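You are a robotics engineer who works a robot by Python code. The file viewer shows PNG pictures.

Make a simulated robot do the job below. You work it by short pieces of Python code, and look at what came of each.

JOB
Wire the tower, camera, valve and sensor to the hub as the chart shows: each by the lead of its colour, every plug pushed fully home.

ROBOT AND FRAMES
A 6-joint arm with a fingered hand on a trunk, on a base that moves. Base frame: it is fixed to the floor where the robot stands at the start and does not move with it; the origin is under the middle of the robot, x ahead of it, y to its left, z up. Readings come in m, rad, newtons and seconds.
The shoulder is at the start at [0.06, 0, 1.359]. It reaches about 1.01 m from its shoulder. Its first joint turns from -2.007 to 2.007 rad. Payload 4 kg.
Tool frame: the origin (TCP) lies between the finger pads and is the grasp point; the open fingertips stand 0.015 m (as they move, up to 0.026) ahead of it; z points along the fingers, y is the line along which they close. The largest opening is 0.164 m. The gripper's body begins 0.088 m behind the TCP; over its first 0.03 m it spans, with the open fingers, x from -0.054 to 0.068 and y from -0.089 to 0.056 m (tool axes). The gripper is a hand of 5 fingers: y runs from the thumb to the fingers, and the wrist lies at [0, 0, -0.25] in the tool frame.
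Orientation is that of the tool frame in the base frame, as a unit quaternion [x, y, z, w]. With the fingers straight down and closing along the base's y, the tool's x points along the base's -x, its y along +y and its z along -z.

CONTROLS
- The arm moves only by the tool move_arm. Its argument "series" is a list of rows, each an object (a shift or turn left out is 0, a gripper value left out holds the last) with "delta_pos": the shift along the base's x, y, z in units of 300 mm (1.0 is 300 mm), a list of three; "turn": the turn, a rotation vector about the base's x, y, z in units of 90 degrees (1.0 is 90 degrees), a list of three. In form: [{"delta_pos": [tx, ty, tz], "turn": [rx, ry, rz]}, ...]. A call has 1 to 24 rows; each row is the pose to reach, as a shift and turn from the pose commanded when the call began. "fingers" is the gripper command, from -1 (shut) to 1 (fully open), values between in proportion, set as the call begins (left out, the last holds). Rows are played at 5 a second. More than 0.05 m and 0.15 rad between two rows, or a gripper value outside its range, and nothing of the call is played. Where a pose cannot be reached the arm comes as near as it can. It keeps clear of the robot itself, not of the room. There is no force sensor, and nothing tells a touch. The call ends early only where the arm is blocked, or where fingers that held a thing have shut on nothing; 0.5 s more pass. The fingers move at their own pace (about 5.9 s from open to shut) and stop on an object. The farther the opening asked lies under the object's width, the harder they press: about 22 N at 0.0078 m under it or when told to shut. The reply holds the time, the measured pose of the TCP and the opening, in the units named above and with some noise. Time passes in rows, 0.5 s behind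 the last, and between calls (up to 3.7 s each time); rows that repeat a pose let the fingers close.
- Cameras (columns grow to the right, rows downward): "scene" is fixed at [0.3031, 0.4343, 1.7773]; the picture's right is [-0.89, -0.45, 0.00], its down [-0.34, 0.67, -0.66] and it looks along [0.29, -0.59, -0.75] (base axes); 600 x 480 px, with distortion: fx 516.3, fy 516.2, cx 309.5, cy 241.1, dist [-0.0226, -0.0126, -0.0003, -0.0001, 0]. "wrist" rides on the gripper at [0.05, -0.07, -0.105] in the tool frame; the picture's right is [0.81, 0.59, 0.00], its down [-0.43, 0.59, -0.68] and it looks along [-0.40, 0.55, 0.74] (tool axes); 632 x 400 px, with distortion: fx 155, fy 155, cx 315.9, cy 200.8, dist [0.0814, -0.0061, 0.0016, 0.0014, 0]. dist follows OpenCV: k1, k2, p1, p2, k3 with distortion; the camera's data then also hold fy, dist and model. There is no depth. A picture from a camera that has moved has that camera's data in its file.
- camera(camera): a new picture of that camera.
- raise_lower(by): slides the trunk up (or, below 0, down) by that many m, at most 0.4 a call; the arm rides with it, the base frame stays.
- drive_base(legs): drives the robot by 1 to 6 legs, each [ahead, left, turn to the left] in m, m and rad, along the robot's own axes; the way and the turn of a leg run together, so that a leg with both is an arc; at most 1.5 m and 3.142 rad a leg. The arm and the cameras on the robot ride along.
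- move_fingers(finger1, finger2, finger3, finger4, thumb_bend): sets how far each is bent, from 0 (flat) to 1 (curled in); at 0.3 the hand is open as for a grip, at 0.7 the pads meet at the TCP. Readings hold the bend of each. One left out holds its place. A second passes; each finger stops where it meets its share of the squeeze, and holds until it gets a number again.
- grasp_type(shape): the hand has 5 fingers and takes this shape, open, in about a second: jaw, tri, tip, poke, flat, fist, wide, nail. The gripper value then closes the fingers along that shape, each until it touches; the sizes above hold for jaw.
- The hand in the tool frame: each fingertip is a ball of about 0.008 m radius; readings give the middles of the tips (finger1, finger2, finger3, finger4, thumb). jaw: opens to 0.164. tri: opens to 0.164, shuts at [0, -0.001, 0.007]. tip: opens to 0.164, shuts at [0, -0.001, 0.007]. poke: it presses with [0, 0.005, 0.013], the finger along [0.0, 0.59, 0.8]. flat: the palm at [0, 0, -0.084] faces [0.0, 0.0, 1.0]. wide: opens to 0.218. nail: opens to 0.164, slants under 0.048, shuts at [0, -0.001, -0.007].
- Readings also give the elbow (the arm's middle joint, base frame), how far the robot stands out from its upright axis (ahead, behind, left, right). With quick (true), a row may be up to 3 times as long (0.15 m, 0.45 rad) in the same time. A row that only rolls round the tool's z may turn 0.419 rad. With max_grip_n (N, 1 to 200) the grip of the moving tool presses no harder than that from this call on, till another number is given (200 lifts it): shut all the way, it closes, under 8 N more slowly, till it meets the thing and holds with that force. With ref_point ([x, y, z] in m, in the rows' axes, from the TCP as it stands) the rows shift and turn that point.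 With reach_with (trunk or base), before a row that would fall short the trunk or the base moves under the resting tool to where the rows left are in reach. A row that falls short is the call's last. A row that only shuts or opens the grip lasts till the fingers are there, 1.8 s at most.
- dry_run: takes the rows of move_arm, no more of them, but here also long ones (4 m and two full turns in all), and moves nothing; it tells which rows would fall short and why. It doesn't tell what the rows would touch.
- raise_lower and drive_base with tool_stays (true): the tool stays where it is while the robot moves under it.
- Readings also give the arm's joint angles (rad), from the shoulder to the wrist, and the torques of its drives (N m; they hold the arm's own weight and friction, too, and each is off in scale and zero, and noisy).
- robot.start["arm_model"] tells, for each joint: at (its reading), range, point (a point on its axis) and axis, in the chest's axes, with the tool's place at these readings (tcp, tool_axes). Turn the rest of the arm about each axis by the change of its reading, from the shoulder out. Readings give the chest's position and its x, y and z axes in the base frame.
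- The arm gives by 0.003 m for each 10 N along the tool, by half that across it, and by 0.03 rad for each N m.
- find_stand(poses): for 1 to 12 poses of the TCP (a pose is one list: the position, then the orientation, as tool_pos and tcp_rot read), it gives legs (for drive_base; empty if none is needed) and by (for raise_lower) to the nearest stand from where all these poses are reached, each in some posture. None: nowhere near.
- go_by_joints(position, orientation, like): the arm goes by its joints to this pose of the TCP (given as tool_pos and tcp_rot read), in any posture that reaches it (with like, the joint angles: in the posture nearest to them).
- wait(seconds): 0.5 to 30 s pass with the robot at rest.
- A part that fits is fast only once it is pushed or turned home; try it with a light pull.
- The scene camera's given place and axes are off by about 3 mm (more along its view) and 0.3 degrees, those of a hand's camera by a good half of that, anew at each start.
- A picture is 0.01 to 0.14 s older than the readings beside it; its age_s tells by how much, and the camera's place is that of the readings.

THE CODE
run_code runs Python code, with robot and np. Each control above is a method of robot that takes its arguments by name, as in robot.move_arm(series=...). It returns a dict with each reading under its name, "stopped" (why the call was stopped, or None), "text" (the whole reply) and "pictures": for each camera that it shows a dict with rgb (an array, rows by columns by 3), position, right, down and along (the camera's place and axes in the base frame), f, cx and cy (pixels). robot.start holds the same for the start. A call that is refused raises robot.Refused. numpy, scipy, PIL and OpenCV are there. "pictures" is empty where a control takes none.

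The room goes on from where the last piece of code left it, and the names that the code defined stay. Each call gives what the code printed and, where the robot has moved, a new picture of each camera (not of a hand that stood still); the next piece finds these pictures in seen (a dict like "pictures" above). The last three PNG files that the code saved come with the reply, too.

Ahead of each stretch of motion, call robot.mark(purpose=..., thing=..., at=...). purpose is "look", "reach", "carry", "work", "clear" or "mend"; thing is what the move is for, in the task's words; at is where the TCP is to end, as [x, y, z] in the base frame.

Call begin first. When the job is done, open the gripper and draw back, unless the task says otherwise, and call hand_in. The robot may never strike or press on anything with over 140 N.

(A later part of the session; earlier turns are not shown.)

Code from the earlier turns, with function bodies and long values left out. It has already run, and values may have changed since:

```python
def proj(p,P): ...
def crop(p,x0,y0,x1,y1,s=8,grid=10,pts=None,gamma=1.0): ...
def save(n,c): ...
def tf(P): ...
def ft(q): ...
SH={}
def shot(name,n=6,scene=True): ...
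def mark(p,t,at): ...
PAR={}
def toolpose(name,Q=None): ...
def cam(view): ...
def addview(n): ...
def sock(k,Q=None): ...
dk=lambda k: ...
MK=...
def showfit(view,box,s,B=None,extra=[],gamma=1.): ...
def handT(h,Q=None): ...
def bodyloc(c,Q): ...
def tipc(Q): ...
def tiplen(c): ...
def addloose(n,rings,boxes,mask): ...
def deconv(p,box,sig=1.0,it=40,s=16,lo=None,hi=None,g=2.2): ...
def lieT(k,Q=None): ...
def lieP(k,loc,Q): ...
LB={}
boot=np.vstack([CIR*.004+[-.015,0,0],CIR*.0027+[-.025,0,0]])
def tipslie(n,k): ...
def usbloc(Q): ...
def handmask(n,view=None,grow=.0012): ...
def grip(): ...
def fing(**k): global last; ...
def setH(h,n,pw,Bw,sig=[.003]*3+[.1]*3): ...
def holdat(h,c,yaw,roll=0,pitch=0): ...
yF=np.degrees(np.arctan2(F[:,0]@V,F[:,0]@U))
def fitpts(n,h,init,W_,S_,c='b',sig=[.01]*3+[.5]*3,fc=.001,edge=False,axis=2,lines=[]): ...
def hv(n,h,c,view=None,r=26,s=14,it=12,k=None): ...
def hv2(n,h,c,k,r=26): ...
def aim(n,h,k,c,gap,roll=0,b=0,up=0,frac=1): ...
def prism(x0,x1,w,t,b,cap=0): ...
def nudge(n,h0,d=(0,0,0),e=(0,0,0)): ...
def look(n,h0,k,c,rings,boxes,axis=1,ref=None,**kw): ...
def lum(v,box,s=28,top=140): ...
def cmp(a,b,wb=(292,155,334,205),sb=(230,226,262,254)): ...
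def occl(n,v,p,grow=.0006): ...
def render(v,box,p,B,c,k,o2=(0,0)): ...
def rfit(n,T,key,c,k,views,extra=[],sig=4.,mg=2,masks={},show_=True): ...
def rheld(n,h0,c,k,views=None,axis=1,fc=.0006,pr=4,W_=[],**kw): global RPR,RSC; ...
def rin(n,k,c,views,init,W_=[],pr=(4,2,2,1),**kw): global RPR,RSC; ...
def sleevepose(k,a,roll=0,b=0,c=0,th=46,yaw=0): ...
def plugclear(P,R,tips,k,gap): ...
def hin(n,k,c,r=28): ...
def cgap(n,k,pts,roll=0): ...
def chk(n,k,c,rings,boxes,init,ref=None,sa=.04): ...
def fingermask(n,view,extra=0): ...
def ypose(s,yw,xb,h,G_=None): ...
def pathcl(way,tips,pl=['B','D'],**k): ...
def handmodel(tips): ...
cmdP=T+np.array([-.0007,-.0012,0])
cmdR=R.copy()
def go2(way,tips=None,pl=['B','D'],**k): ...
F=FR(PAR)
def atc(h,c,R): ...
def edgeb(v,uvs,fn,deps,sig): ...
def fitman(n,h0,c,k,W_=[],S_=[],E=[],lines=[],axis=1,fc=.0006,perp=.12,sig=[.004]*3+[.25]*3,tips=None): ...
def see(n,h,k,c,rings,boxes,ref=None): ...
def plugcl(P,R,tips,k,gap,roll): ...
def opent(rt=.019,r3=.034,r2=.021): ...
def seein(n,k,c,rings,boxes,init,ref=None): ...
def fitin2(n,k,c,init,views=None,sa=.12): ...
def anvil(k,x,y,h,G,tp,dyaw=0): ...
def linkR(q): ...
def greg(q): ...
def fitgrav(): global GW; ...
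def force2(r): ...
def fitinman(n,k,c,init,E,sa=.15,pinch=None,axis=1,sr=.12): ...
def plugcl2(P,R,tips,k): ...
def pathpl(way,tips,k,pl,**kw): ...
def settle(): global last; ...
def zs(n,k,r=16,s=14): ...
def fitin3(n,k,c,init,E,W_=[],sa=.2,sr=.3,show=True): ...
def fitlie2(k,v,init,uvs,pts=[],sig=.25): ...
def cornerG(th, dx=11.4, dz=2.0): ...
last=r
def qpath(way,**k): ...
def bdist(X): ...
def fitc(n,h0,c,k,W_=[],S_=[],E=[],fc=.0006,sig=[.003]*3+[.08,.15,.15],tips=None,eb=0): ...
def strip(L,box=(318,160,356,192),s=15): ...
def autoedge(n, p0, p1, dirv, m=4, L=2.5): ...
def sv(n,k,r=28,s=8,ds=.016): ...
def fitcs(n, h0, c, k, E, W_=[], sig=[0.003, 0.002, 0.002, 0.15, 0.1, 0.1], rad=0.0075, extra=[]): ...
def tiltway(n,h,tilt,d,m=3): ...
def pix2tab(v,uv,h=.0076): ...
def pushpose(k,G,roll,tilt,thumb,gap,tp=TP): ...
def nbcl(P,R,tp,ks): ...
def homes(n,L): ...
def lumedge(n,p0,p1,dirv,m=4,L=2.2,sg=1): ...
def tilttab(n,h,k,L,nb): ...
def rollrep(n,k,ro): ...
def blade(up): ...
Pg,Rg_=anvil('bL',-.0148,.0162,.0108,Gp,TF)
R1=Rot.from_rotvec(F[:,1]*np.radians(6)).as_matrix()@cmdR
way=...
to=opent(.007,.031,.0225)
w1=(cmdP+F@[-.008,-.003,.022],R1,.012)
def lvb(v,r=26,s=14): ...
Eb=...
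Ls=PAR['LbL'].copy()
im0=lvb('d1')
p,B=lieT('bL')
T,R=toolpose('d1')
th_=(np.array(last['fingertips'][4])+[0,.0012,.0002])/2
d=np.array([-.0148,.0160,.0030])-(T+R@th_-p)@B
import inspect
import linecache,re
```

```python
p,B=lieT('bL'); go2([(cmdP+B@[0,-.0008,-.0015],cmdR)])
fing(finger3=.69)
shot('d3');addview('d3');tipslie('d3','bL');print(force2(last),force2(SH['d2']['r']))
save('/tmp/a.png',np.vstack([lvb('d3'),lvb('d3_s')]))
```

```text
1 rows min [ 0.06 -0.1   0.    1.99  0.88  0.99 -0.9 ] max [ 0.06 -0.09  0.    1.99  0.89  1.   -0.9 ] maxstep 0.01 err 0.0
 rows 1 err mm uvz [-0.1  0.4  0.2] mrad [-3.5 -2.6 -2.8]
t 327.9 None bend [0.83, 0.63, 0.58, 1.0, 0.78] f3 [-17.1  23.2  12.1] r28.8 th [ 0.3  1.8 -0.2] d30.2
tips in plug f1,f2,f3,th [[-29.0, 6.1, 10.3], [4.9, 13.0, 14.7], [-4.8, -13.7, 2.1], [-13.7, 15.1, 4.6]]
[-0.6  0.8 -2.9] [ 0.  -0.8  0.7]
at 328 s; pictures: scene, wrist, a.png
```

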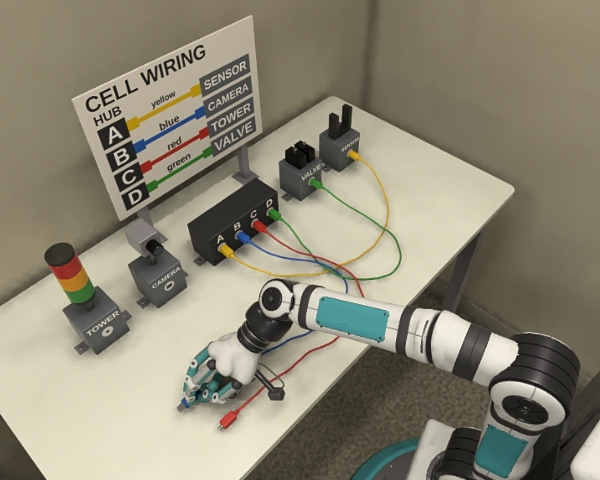

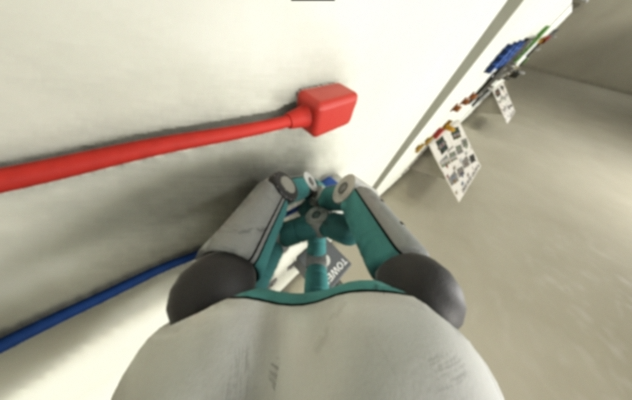

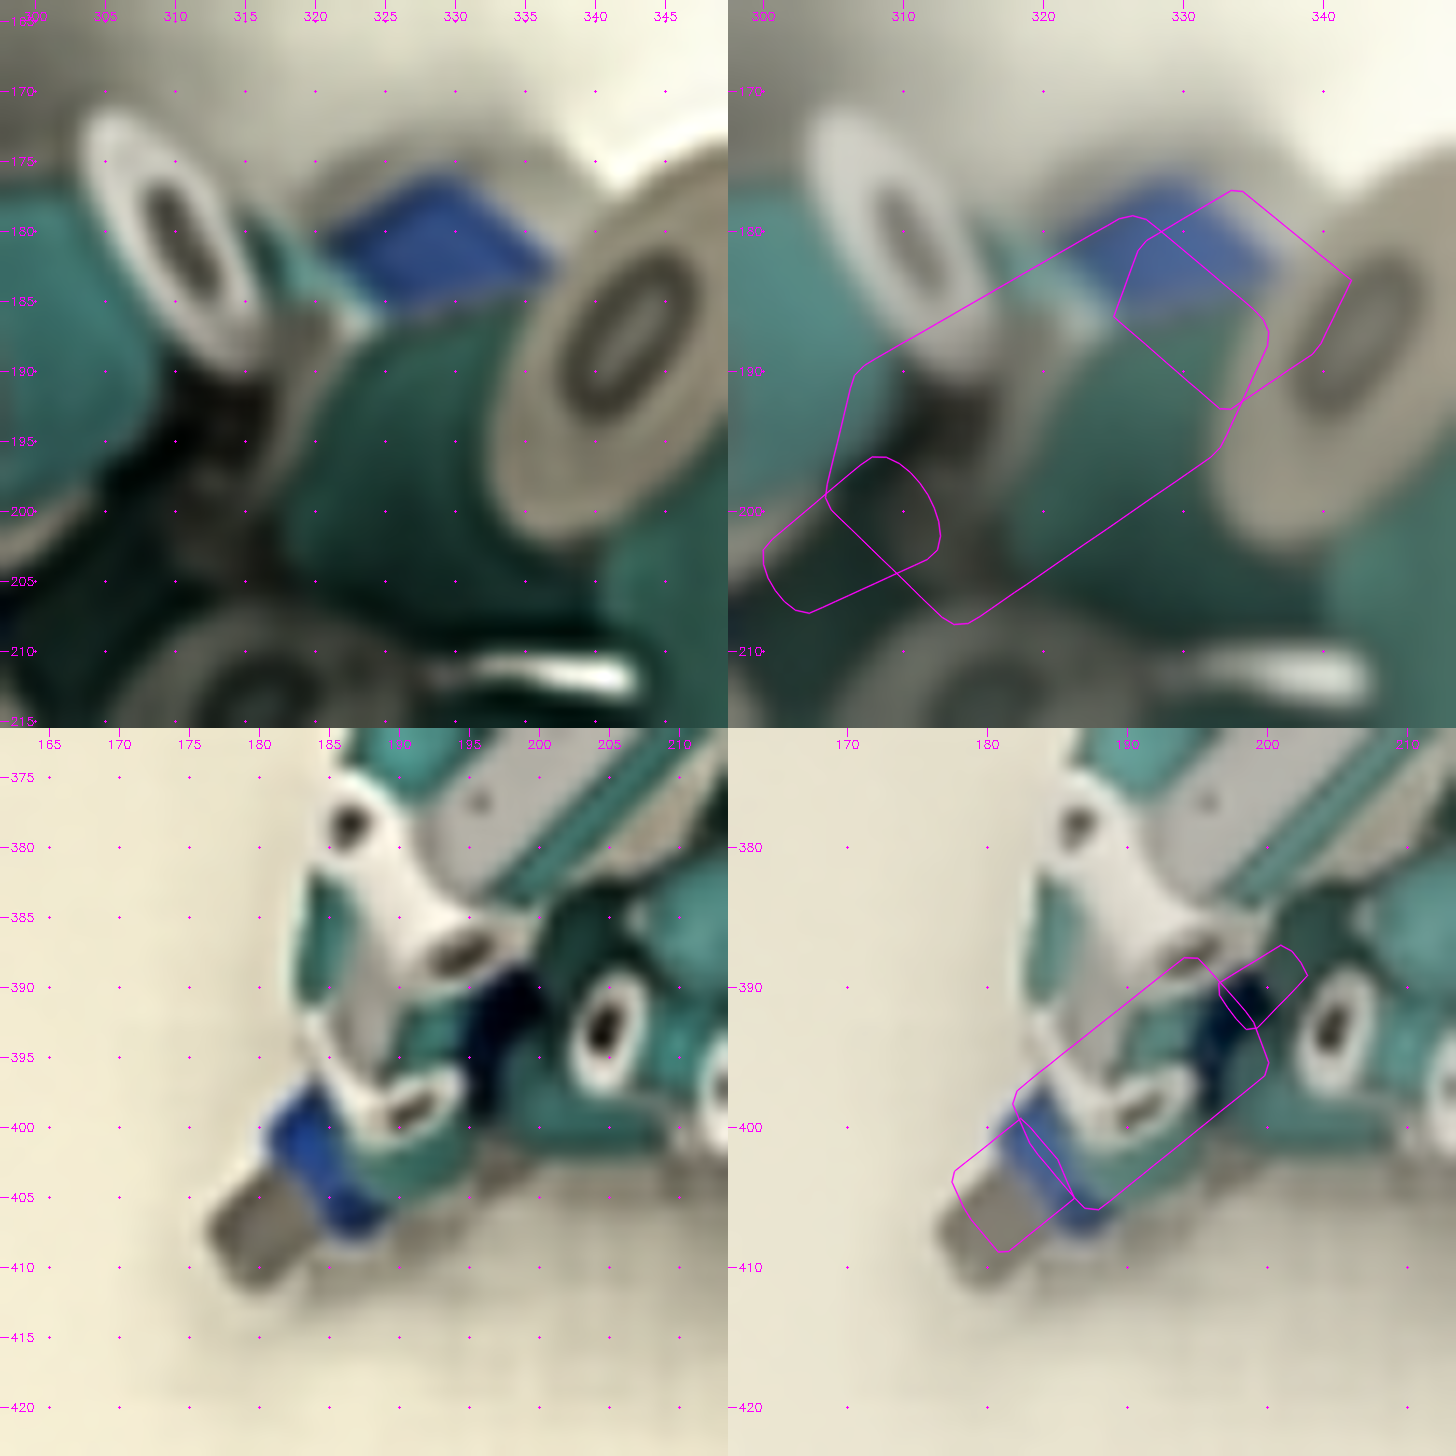

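```python
Eb=lumedge('d3',(322,179.6),(327,176.7),(-.5,-.86),4,1.8)+lumedge('d3',(331,177),(335.5,180.7),(.63,-.77),4,1.8)
print(Eb)
Ls=PAR['LbL'].copy();L0=Ls.copy();L0[2]+=np.radians(6);fitlie2('bL','d3',L0,Eb,sig=.35);tipslie('d3','bL')
save('/tmp/a.png',np.vstack([lvb('d3'),lvb('d3_s')]))
print(PAR['LbL'])
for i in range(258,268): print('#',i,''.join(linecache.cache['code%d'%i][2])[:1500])
```

```text
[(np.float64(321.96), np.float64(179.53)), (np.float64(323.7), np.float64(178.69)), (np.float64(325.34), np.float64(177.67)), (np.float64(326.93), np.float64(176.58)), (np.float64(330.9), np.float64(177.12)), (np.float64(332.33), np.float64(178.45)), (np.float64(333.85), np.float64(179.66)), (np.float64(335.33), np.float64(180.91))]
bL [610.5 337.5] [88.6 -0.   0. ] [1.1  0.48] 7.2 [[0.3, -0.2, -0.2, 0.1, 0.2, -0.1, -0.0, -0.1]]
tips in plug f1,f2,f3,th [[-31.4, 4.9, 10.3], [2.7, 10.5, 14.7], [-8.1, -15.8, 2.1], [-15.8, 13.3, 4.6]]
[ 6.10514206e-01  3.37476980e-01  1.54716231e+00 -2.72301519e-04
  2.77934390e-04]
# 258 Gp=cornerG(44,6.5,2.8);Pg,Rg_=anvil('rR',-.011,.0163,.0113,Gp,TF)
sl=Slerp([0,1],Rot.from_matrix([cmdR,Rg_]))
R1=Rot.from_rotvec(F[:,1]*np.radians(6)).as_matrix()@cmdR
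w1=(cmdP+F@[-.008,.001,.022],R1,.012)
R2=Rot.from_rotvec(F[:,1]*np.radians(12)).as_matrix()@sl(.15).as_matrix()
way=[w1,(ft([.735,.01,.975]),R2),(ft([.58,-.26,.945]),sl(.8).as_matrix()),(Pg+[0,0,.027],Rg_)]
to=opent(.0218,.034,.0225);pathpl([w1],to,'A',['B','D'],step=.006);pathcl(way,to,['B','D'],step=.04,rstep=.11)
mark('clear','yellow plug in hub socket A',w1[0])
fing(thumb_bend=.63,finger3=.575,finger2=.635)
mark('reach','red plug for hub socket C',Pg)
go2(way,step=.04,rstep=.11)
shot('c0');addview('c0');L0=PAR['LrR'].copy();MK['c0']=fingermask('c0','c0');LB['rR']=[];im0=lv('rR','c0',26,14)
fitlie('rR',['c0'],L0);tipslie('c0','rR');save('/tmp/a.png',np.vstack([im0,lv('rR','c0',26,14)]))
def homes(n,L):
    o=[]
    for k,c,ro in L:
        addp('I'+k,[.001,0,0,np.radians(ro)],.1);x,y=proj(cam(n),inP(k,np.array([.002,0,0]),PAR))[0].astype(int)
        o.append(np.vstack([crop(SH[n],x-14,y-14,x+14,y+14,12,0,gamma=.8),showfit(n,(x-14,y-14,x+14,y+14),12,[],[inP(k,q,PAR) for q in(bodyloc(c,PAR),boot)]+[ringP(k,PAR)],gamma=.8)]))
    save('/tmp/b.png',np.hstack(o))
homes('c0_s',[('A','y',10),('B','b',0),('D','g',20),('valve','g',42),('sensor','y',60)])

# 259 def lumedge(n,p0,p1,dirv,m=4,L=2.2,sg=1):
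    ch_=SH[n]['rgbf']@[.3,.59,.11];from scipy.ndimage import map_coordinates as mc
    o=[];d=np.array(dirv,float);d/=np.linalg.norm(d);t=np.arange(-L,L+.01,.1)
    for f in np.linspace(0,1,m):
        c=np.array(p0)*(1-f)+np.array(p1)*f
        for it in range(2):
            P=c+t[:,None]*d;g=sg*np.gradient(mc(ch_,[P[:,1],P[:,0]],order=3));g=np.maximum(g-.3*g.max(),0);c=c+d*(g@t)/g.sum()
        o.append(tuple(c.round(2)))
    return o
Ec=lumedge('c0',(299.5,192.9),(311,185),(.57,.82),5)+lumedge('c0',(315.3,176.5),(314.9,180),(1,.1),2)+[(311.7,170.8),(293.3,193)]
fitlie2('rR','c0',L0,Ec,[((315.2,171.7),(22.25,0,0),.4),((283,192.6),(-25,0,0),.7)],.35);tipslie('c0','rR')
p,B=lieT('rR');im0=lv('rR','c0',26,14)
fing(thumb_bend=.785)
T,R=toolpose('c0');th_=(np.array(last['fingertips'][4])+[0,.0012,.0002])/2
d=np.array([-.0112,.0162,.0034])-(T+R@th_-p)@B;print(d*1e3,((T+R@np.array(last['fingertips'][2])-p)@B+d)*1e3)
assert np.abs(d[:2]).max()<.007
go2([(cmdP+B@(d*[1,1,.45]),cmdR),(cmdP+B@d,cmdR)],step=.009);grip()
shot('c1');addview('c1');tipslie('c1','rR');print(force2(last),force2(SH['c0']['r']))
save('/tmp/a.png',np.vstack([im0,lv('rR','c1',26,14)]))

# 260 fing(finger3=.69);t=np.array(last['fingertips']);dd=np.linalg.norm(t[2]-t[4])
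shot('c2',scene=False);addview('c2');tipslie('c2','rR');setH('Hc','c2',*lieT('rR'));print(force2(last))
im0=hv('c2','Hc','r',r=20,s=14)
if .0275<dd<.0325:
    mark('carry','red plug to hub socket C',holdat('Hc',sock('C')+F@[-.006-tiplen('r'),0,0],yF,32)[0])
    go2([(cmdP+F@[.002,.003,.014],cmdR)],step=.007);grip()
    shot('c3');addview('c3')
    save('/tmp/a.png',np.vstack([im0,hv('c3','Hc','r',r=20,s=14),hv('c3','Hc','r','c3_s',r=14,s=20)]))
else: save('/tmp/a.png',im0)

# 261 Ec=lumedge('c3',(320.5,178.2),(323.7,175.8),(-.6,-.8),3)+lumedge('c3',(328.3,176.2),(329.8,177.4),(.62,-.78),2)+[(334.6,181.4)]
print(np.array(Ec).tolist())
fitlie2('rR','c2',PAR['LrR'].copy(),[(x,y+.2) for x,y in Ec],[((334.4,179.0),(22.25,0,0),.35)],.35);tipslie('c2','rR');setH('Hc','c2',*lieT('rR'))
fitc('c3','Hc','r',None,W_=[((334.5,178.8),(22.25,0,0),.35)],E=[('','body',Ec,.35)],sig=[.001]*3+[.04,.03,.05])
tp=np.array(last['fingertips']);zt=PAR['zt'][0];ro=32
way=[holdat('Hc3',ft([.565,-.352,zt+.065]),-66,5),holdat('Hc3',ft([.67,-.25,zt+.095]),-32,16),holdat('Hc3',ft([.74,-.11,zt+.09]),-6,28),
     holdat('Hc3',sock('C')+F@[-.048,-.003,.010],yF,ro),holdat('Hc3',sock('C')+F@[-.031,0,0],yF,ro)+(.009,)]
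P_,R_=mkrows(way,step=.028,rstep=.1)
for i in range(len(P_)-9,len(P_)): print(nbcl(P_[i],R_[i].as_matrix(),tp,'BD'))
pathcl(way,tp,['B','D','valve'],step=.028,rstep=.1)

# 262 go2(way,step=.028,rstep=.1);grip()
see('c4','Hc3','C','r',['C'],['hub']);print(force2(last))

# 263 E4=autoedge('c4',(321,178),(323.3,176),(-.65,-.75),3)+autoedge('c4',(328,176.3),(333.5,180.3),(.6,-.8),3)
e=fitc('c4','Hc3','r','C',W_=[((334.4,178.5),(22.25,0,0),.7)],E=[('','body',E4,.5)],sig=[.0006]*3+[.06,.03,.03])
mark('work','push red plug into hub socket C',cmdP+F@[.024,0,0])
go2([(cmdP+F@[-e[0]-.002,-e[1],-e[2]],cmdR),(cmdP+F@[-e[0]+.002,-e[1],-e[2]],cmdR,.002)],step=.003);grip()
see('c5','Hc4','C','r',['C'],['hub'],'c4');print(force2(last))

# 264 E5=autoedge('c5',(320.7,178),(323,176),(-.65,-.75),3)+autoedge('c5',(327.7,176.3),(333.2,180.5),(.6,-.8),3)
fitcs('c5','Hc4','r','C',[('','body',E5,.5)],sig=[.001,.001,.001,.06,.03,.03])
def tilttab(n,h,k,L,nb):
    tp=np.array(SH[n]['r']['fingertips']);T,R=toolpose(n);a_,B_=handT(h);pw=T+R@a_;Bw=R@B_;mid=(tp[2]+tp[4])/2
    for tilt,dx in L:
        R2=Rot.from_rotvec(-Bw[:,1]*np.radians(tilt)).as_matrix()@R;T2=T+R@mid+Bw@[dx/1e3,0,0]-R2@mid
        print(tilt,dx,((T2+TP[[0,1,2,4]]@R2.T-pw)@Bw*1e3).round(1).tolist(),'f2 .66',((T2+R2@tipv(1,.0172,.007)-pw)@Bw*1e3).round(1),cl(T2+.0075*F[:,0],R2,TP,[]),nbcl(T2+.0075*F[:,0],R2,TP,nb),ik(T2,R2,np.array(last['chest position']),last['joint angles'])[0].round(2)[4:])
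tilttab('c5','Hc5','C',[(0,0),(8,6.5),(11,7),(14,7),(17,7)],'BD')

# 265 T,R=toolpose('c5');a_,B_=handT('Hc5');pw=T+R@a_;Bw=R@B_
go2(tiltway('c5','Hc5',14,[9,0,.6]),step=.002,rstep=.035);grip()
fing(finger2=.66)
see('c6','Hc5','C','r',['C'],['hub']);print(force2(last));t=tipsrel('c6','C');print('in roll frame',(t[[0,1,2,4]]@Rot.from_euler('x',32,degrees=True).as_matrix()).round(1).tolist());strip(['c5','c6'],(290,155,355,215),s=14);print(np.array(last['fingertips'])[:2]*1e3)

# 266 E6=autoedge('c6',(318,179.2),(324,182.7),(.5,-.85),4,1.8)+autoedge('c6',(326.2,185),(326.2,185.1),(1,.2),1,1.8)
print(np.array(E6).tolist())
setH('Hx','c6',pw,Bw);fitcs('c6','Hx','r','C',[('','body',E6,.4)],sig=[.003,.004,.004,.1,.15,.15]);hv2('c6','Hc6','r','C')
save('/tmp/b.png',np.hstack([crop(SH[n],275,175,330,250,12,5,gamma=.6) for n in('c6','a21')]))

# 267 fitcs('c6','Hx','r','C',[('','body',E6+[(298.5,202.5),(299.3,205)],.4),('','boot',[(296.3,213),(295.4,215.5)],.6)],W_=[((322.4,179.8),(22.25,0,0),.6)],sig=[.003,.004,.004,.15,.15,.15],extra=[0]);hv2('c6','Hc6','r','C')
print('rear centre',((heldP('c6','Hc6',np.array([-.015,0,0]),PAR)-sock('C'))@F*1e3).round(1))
at 328 s; pictures: a.png
```

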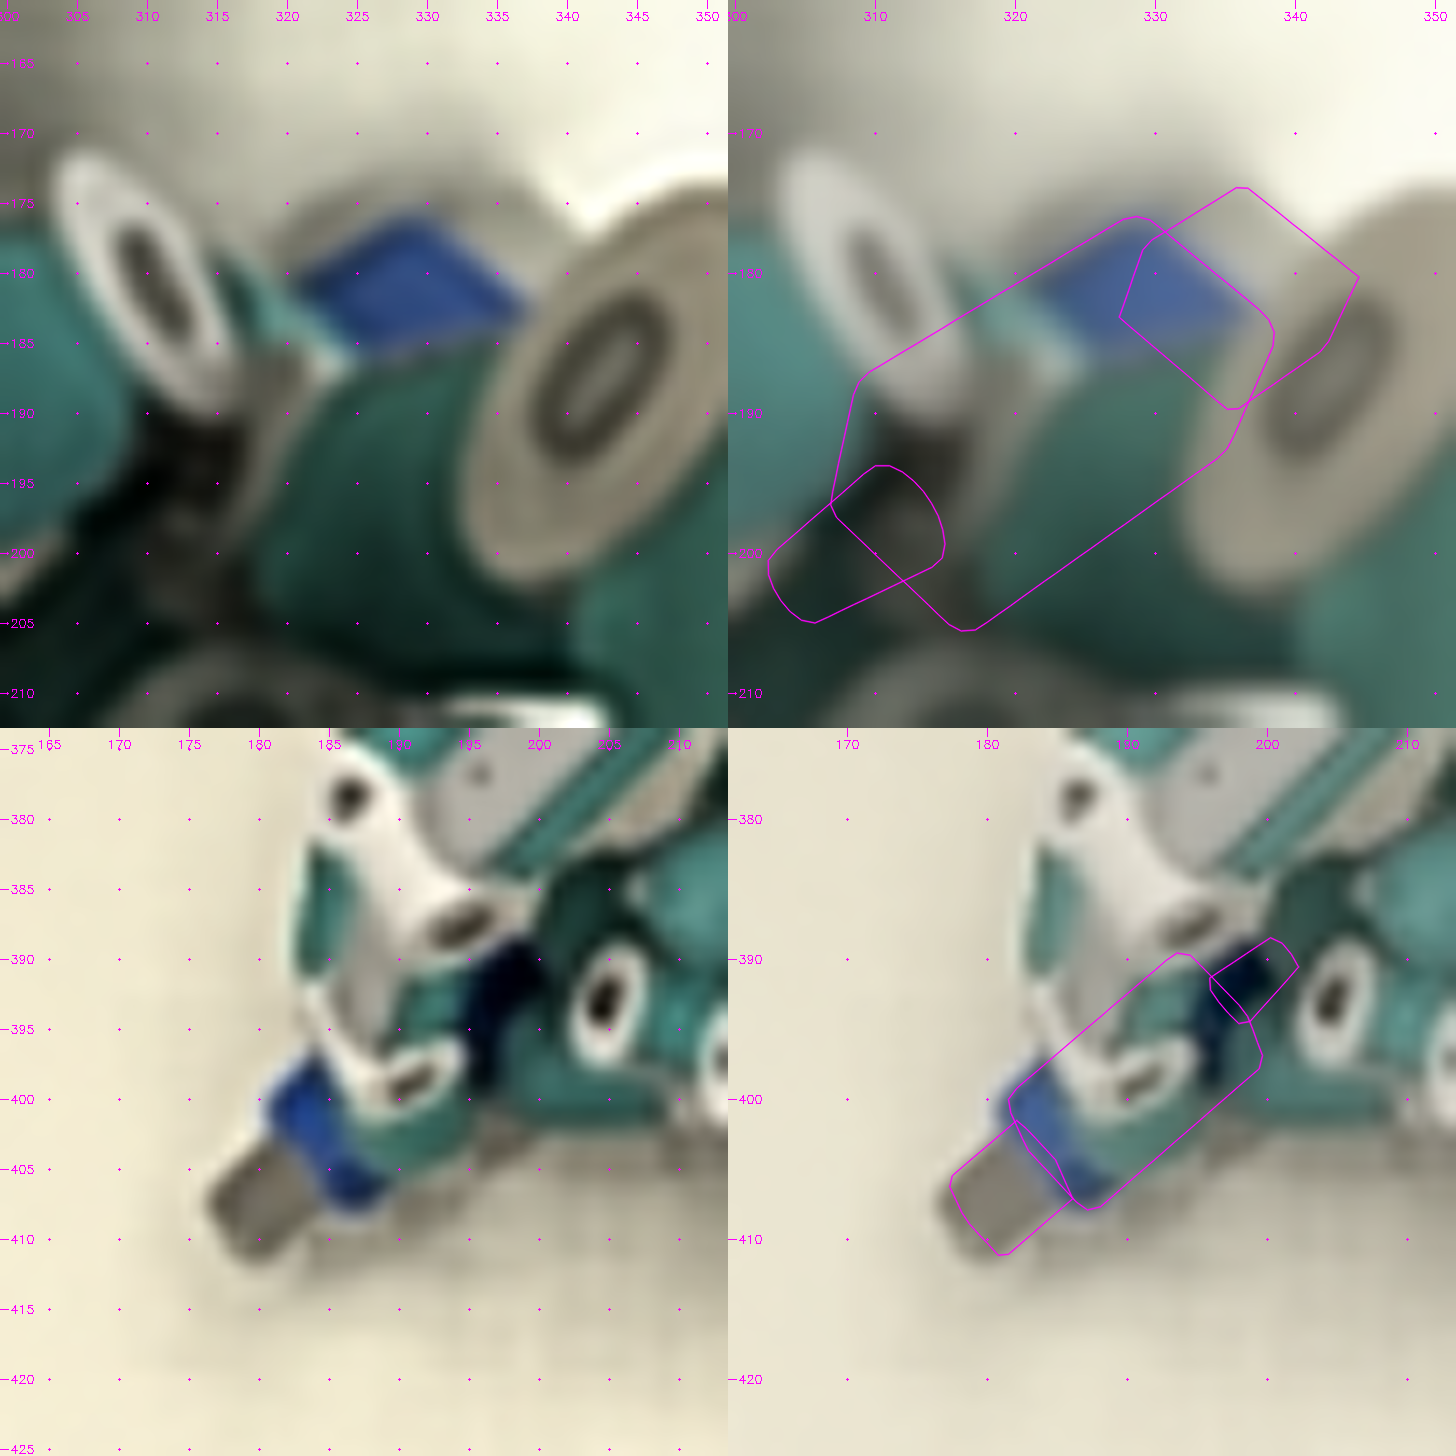

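```python
for n in('a17','a18','a19','a20','c3','c4','c5'):
    if 'H'+n in PAR:
        tp=np.array(SH[n]['r']['fingertips']);a,B=handT('H'+n);print(n,((tp[[0,1,2,4]]-a)@B*1e3).round(1).tolist(),round(np.linalg.norm(tp[2]-tp[4])*1e3,1),(tp[[2,4]]*1e3).round(1).tolist())
setH('Hd','d3',*lieT('bL'))
usbloc0=usbloc
def usbloc(Q): return blade(1)
fitc('d3','Hd','b',None,E=[('','body',Eb,.35)],sig=[.0007]*3+[.02,.02,.06])
tp=np.array(last['fingertips']);print((tp*1e3).round(1));zt=PAR['zt'][0]
print(tf(sock('camera')),tf(sock('tower')),tf(sock('B')))
save('/tmp/a.png',np.hstack([deconv(SH[n],(300,165,345,205),s=11,it=12) for n in('a18','c3','d3')]))
```

```text
a17 [[-31.8, 6.0, 12.2], [4.4, 8.7, 16.8], [-10.4, -15.0, 1.5], [-17.8, 13.9, 5.0]] 30.0 [[-17.2, 21.9, 13.4], [-0.4, 1.6, -1.0]]
a19 [[-30.9, 7.5, 13.0], [6.3, 8.8, 17.3], [-10.3, -14.7, 2.1], [-16.0, 14.5, 6.5]] 30.0 [[-18.1, 21.3, 12.7], [0.0, 1.7, -1.1]]
a20 [[-28.2, 8.7, 9.7], [7.7, 10.6, 21.4], [-6.3, -14.9, 2.4], [-11.9, 14.8, 6.2]] 30.4 [[-20.1, 20.3, 13.2], [-0.4, 2.7, -1.9]]
c3 [[-27.5, 9.0, 8.7], [6.3, 7.9, 16.2], [-7.5, -15.8, 0.7], [-10.9, 15.4, 3.6]] 31.5 [[-17.3, 23.7, 12.7], [-0.2, 0.9, -0.7]]
c4 [[-28.0, 9.2, 9.2], [5.8, 7.7, 16.9], [-8.2, -15.8, 1.3], [-11.2, 15.2, 5.6]] 31.4 [[-17.3, 23.7, 12.7], [0.4, 2.0, -1.5]]
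c5 [[-26.9, 8.9, 10.1], [7.1, 7.2, 16.9], [-6.8, -14.6, 0.7], [-10.2, 14.7, 6.0]] 30.0 [[-16.4, 21.9, 13.4], [0.4, 2.0, -1.5]]
Hd3 [  2.5 -15.    1.3] [ 27.2   2.4 -10.6] sd [0.4 0.3 0.5] [1.1 1.1 1.9] 
 res [[0.5, -0.1, -0.2, -0.1, 0.3, -0.1, -0.0, -0.1], [-0.1, -1.0]]
 tips in plug f1,f2,f3,th [[-31.6, 6.5, 10.0], [2.7, 11.0, 14.7], [-8.9, -15.0, 2.0], [-15.7, 14.3, 4.4]] world ypr [91.   0.6  0.1]
[[-12.2   4.5 -13.7]
 [ 13.   17.5   6.6]
 [-17.1  23.2  12.1]
 [ 20.1   7.6 -47. ]
 [  0.3   1.8  -0.2]]
[0.82124235 0.21459909 0.9053035 ] [0.82230853 0.36445214 0.9053035 ] [0.81985735 0.01993632 0.9053035 ]
at 328 s; pictures: a.png
```

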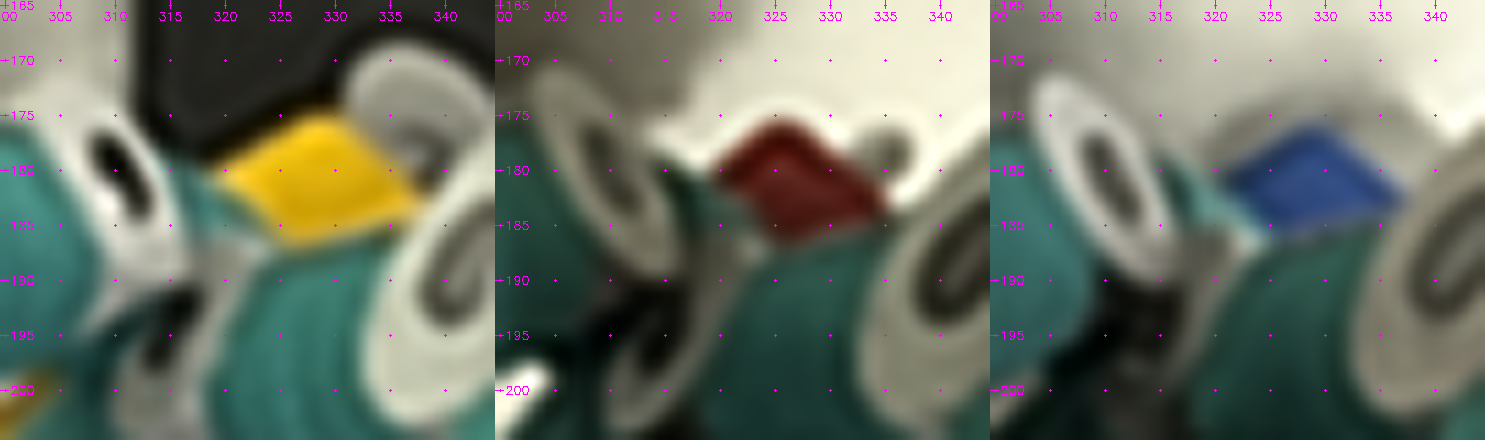

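```python
mark('carry','blue plug to the camera socket',holdat('Hd3',sock('camera')+F@[-.006-tiplen('b'),0,0],yF,90)[0])
go2([(cmdP+F@[.002,-.003,.016],cmdR)],step=.008);grip()
shot('d4');addview('d4')
save('/tmp/a.png',np.vstack([hv('d4','Hd3','b',r=20,s=14),hv('d4','Hd3','b','d4_s',r=14,s=20)]))
tp=np.array(last['fingertips'])
way=[holdat('Hd3',ft([.64,.315,zt+.06]),72,10),holdat('Hd3',ft([.70,.27,zt+.085]),35,45),holdat('Hd3',ft([.74,.225,zt+.07]),8,80),
     holdat('Hd3',sock('camera')+F@[-.052,0,.006],yF,90),holdat('Hd3',sock('camera')+F@[-.035,0,0],yF,90)+(.009,)]
pathcl(way,tp,['A','B'],step=.028,rstep=.1)
```

```text
3 rows min [ 0.06 -0.09  0.    1.96  0.87  0.99 -0.9 ] max [ 0.07 -0.09  0.    1.99  0.88  1.03 -0.87] maxstep 0.01 err 0.0
 rows 3 err mm uvz [-0.1 -0.5  0.9] mrad [-3.5 -2.6 -2.8]
bend [0.83, 0.63, 0.58, 1.0, 0.78] f3 [-18.1  21.8  13. ] r28.3 th [ 0.1  1.9 -1.6] d30.7
{'table': (9.0, 'f3', 24)}
25 rows min [ 0.06 -0.12  0.    1.76  0.76  0.78 -0.87] max [0.32 0.06 0.   2.04 1.8  1.02 0.43] maxstep 0.15 err 0.0
at 329 s; pictures: scene, wrist, a.png
```

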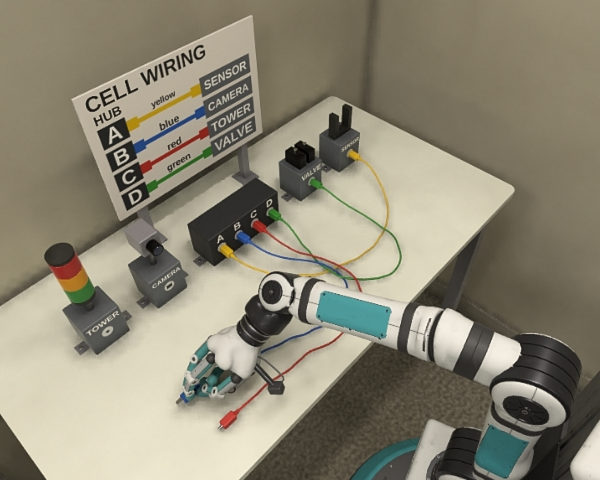

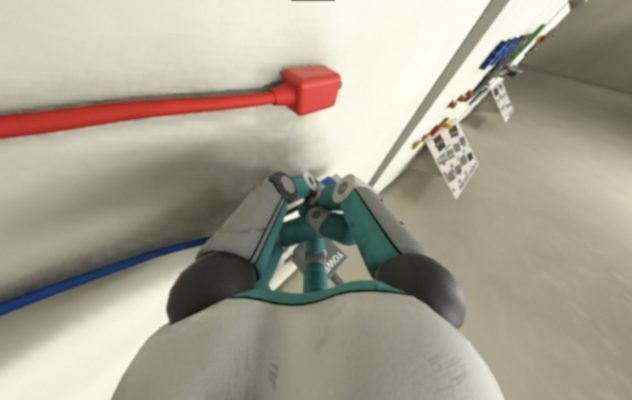

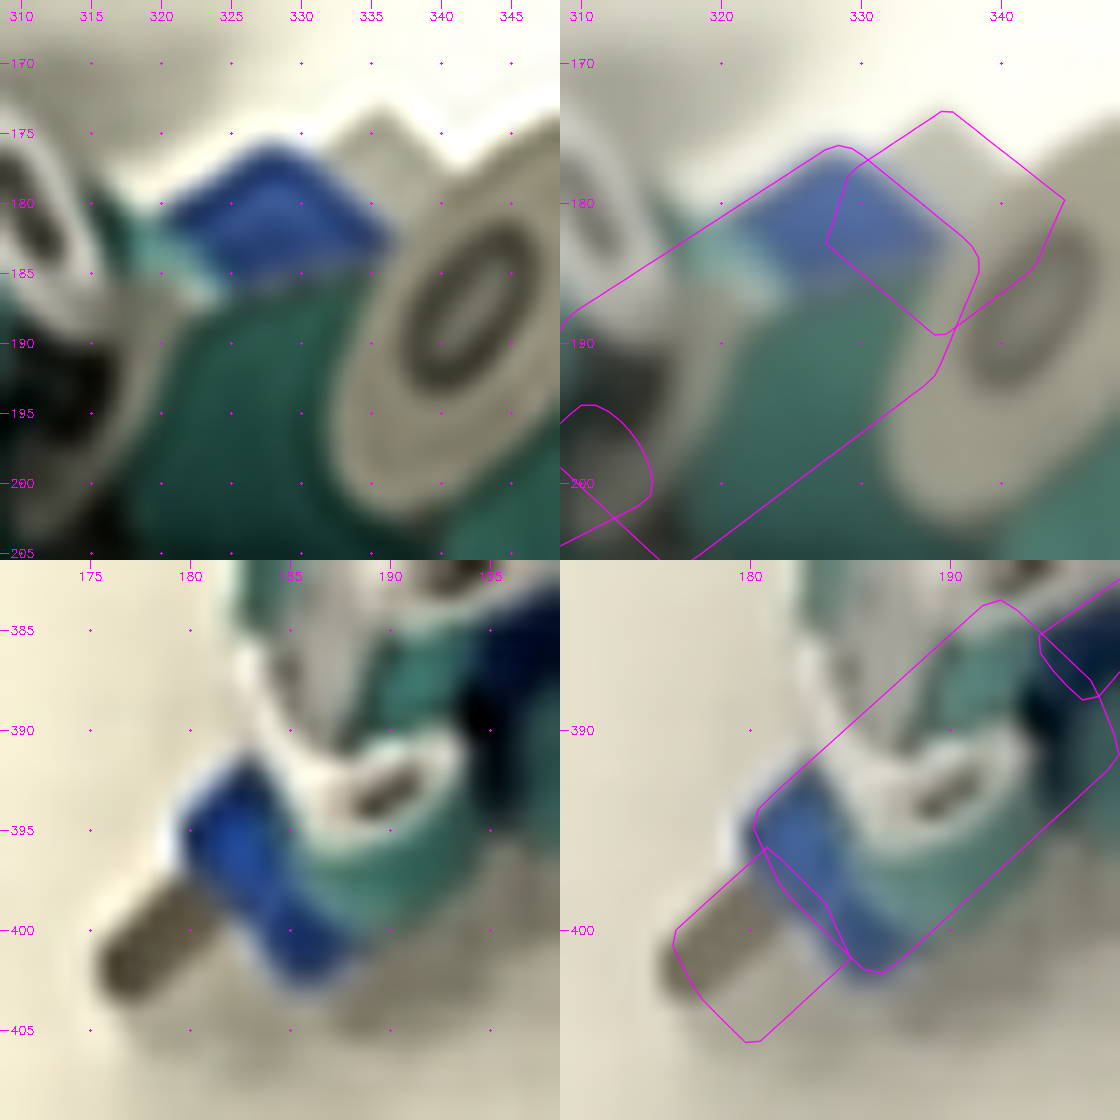

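```python
Eb=lumedge('d4',(322,179.2),(326.5,176.3),(-.55,-.83),4,1.8)+lumedge('d4',(332.5,178),(335.5,180.7),(.63,-.77),3,1.5)
Ep=lumedge('d4',(332.7,175.3),(334.7,173.8),(-.6,-.8),3,1.5)+lumedge('d4',(337.2,174.2),(339.7,176.3),(.63,-.77),3,1.5)
fitc('d4','Hd3','b',None,E=[('','body',Eb,.35),('','pin',Ep,.35)],sig=[.001]*3+[.04,.03,.04])
way=[holdat('Hd4',ft([.64,.315,zt+.06]),72,10),holdat('Hd4',ft([.70,.27,zt+.085]),35,45),holdat('Hd4',ft([.74,.225,zt+.07]),8,80),
     holdat('Hd4',sock('camera')+F@[-.052,0,.006],yF,90),holdat('Hd4',sock('camera')+F@[-.034,0,0],yF,90)+(.009,)]
go2(way,tp,['A','B'],step=.028,rstep=.105);grip()
see('d5','Hd4','camera','b',['camera'],['camera']);print(force2(last))
```

```text
Hd4 [  2.2 -15.    1.1] [ 27.7   2.9 -10.8] sd [0.4 0.3 0.4] [2.1 1.1 1. ] 
 res [[-0.0, -0.1, 0.0, -0.0, 0.2, -0.0, -0.2], [-0.0, 0.1, 0.2, 0.2, -0.1, -0.4], [-0.4, -0.3]]
 tips in plug f1,f2,f3,th [[-32.9, 7.5, 10.3], [2.8, 11.3, 14.8], [-9.0, -14.8, 0.4], [-16.6, 14.5, 5.3]] world ypr [90.5  1.   0.6]
{'table': (9.2, 'f3', 23)}
24 rows min [ 0.06 -0.12  0.    1.77  0.77  0.77 -0.87] max [0.31 0.06 0.   2.04 1.8  1.02 0.42] maxstep 0.16 err 0.0
24 rows min [ 0.06 -0.12  0.    1.77  0.77  0.77 -0.87] max [0.31 0.06 0.   2.04 1.8  1.02 0.42] maxstep 0.16 err 0.0
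 rows 24 err mm uvz [-0.6 -0.2 -0.4] mrad [-1.1  7.  -1.9]
bend [0.83, 0.63, 0.58, 1.0, 0.77] f3 [-17.7  21.9  13.3] r28.2 th [ 0.1  1.9 -1.6] d30.6
tip - socket (in, left, up) mm [-7.04 -0.48  0.1 ] yaw,pitch,roll [-0.1  0.3 89.8] T [ 1.  -0.4  0.7  0.3  0.2 -0.1]
[-0.2 -0.4 -0.3]
at 334 s; pictures: scene, wrist, a.png, b.png
```

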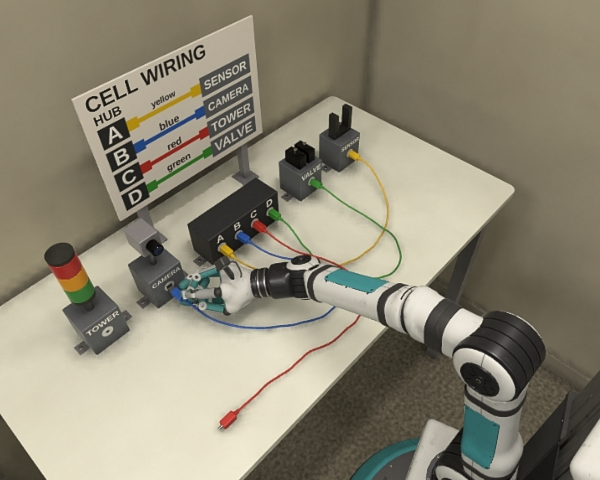

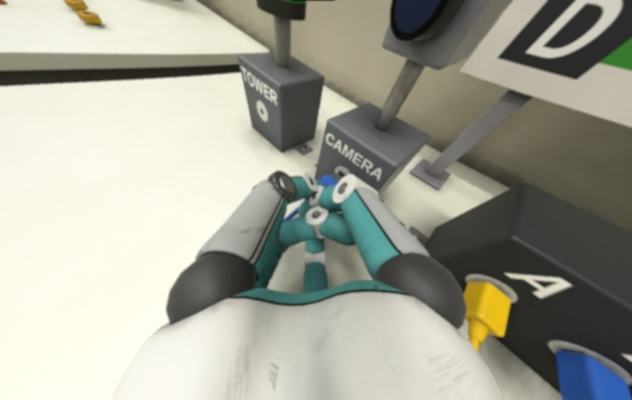

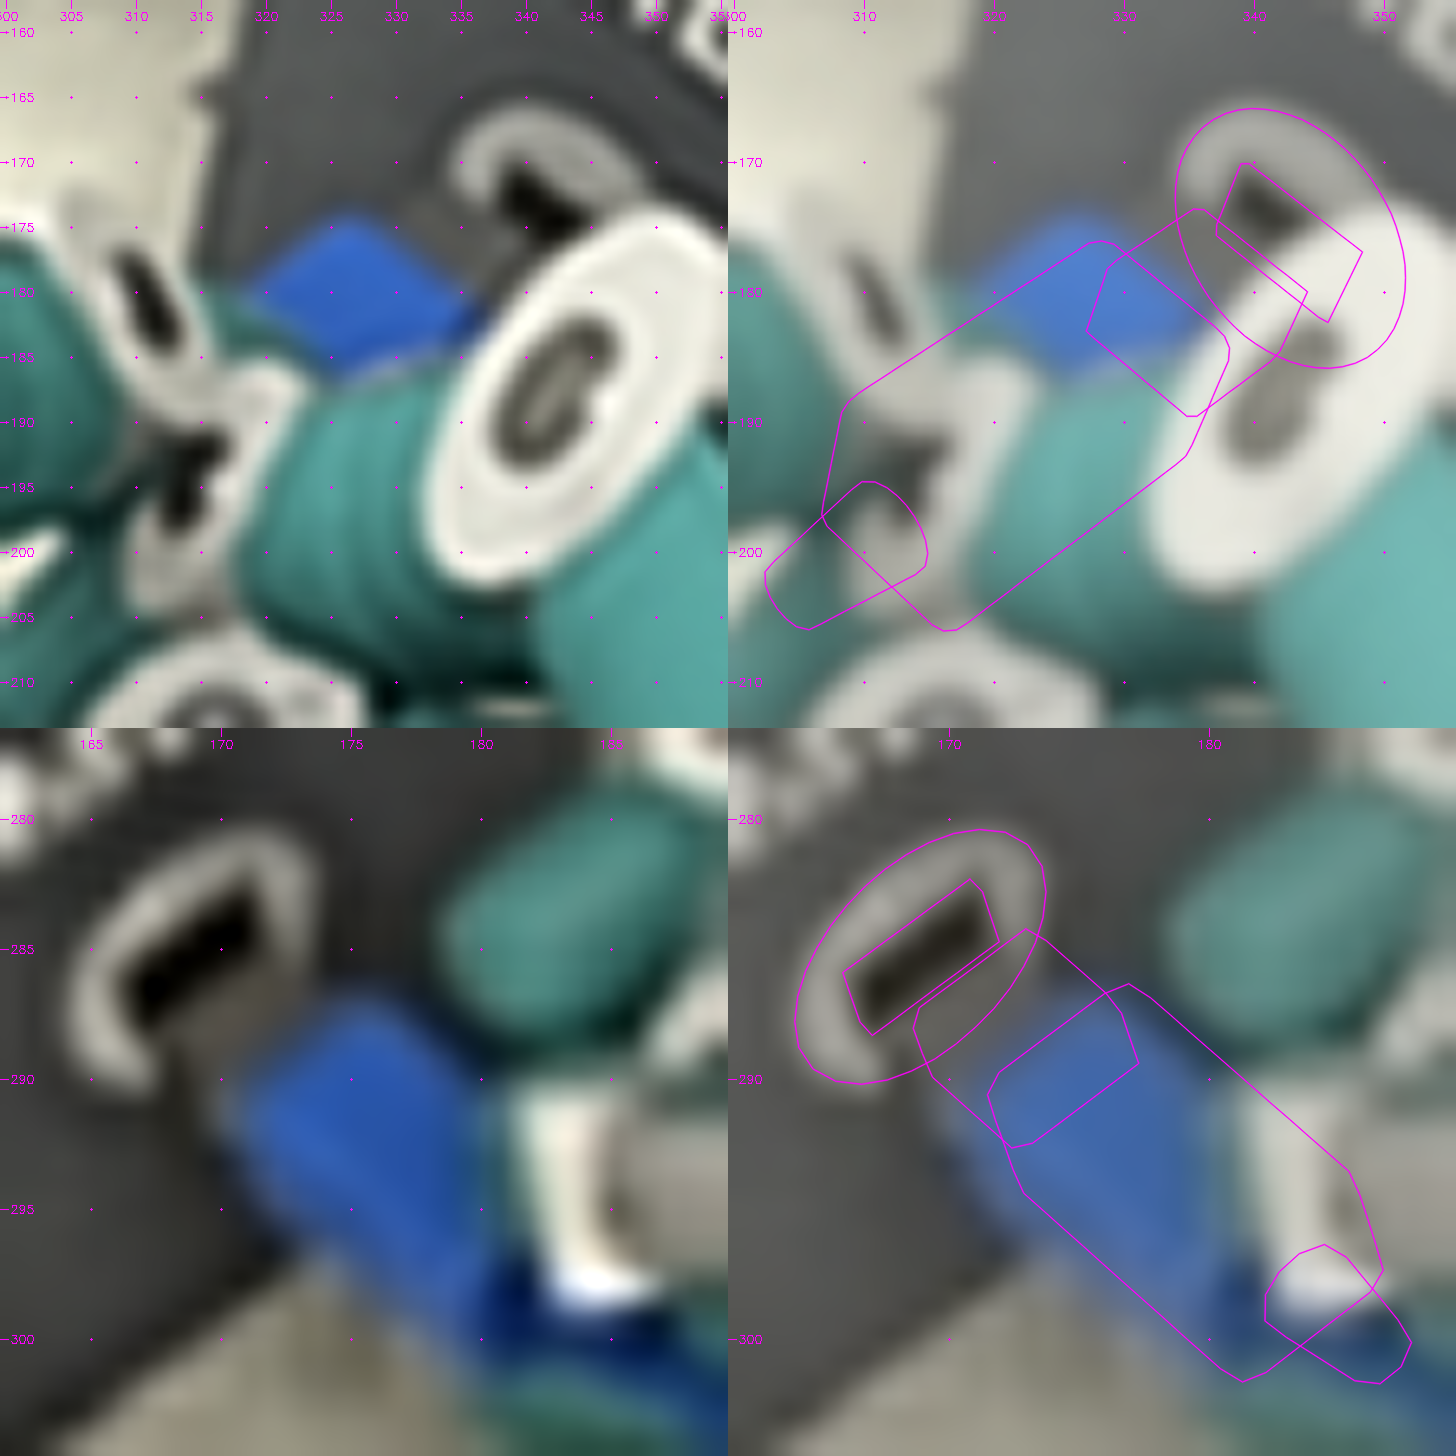

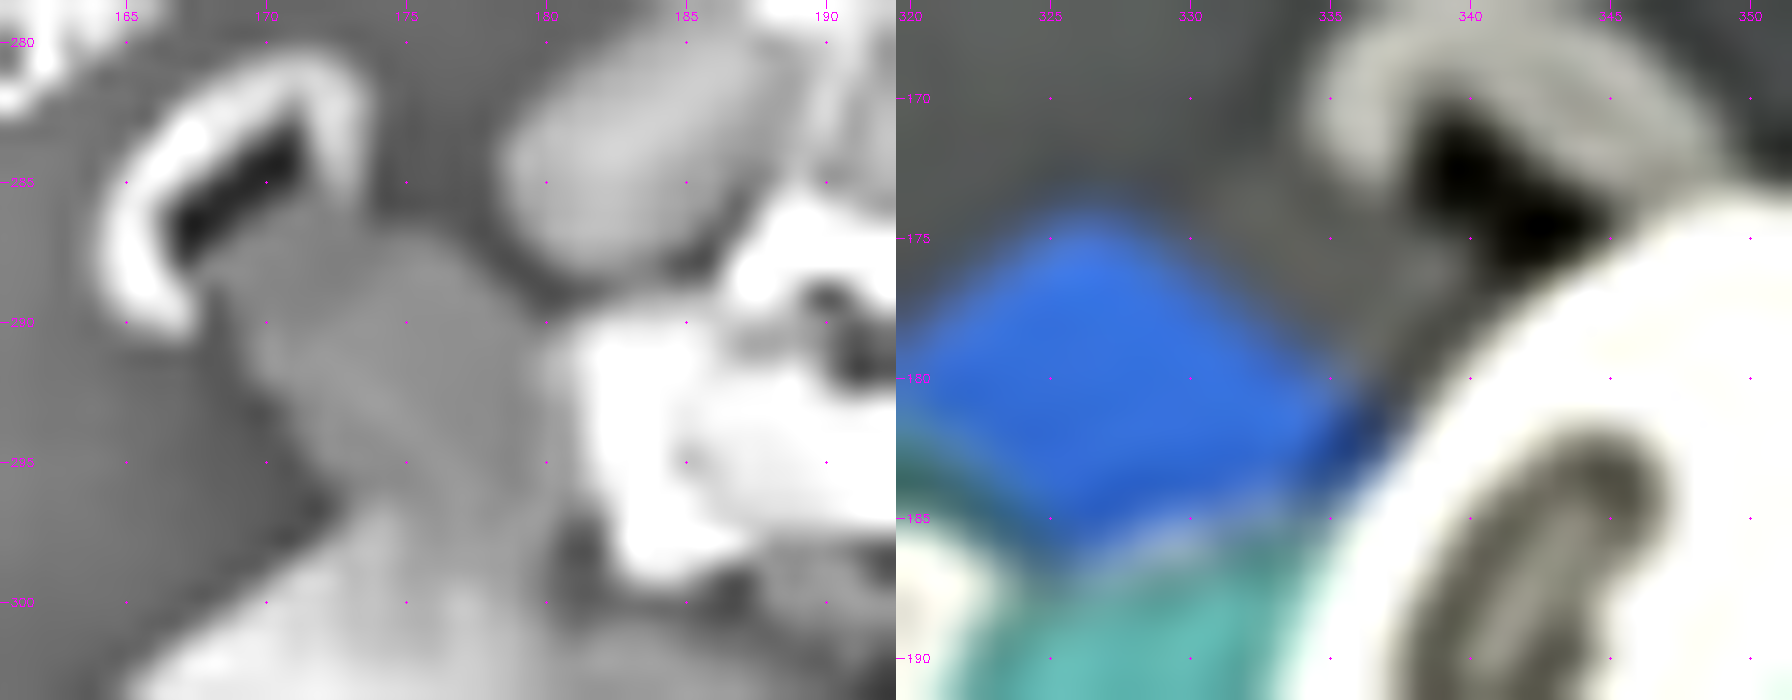

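```python
shot('d5',n=16);addloose('d5',['camera'],['camera'],handmask('d5')|MK['g39'])
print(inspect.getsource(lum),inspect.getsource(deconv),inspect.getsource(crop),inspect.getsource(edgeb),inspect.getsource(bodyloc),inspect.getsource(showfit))
save('/tmp/a.png',np.hstack([deconv(SH['d5_s'],(160,276,194,312),s=26,it=3,hi=200),lum('d5_s',(160,276,194,312),26)]))
save('/tmp/b.png',np.hstack([deconv(SH['d5'],(315,162,350,192),s=26,it=20,hi=150),lum('d5',(315,162,350,192),26)]))
save('/tmp/c.png',crop(SH['d5'],270,160,355,240,12,5,gamma=.7))
```

```text
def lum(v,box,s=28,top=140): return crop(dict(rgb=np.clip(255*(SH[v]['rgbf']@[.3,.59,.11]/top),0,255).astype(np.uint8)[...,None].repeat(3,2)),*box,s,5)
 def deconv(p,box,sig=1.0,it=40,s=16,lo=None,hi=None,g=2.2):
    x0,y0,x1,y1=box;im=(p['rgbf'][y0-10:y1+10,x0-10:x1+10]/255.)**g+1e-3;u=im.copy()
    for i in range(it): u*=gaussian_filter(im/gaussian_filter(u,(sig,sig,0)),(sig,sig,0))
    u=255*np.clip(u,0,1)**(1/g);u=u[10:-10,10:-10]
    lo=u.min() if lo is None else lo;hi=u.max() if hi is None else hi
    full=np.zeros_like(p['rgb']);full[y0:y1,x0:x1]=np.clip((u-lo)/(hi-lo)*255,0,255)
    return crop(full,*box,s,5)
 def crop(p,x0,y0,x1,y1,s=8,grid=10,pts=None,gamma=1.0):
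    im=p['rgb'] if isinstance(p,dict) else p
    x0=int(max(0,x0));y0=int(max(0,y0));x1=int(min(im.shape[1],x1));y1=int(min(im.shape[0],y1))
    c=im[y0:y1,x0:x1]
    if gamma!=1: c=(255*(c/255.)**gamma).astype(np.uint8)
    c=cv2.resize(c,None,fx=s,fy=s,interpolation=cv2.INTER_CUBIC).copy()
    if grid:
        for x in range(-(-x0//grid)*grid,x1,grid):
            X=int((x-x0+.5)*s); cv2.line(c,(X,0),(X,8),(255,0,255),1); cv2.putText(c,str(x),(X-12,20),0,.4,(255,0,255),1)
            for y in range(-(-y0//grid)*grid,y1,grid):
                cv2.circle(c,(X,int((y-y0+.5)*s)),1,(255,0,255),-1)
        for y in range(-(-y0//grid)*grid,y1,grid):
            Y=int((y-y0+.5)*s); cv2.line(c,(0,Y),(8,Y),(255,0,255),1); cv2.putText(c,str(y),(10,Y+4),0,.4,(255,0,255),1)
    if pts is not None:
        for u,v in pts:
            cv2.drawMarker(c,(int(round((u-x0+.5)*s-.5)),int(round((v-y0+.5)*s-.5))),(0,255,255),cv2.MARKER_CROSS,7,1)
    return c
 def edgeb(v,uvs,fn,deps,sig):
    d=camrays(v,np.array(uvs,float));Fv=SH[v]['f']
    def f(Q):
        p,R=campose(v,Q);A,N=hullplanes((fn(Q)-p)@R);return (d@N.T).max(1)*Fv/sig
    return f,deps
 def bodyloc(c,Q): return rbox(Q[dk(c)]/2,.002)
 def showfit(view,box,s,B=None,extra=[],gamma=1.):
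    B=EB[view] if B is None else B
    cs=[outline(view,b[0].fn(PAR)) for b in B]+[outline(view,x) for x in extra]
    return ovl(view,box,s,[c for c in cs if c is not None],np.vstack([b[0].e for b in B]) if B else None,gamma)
at 334 s; pictures: a.png, b.png, c.png
```

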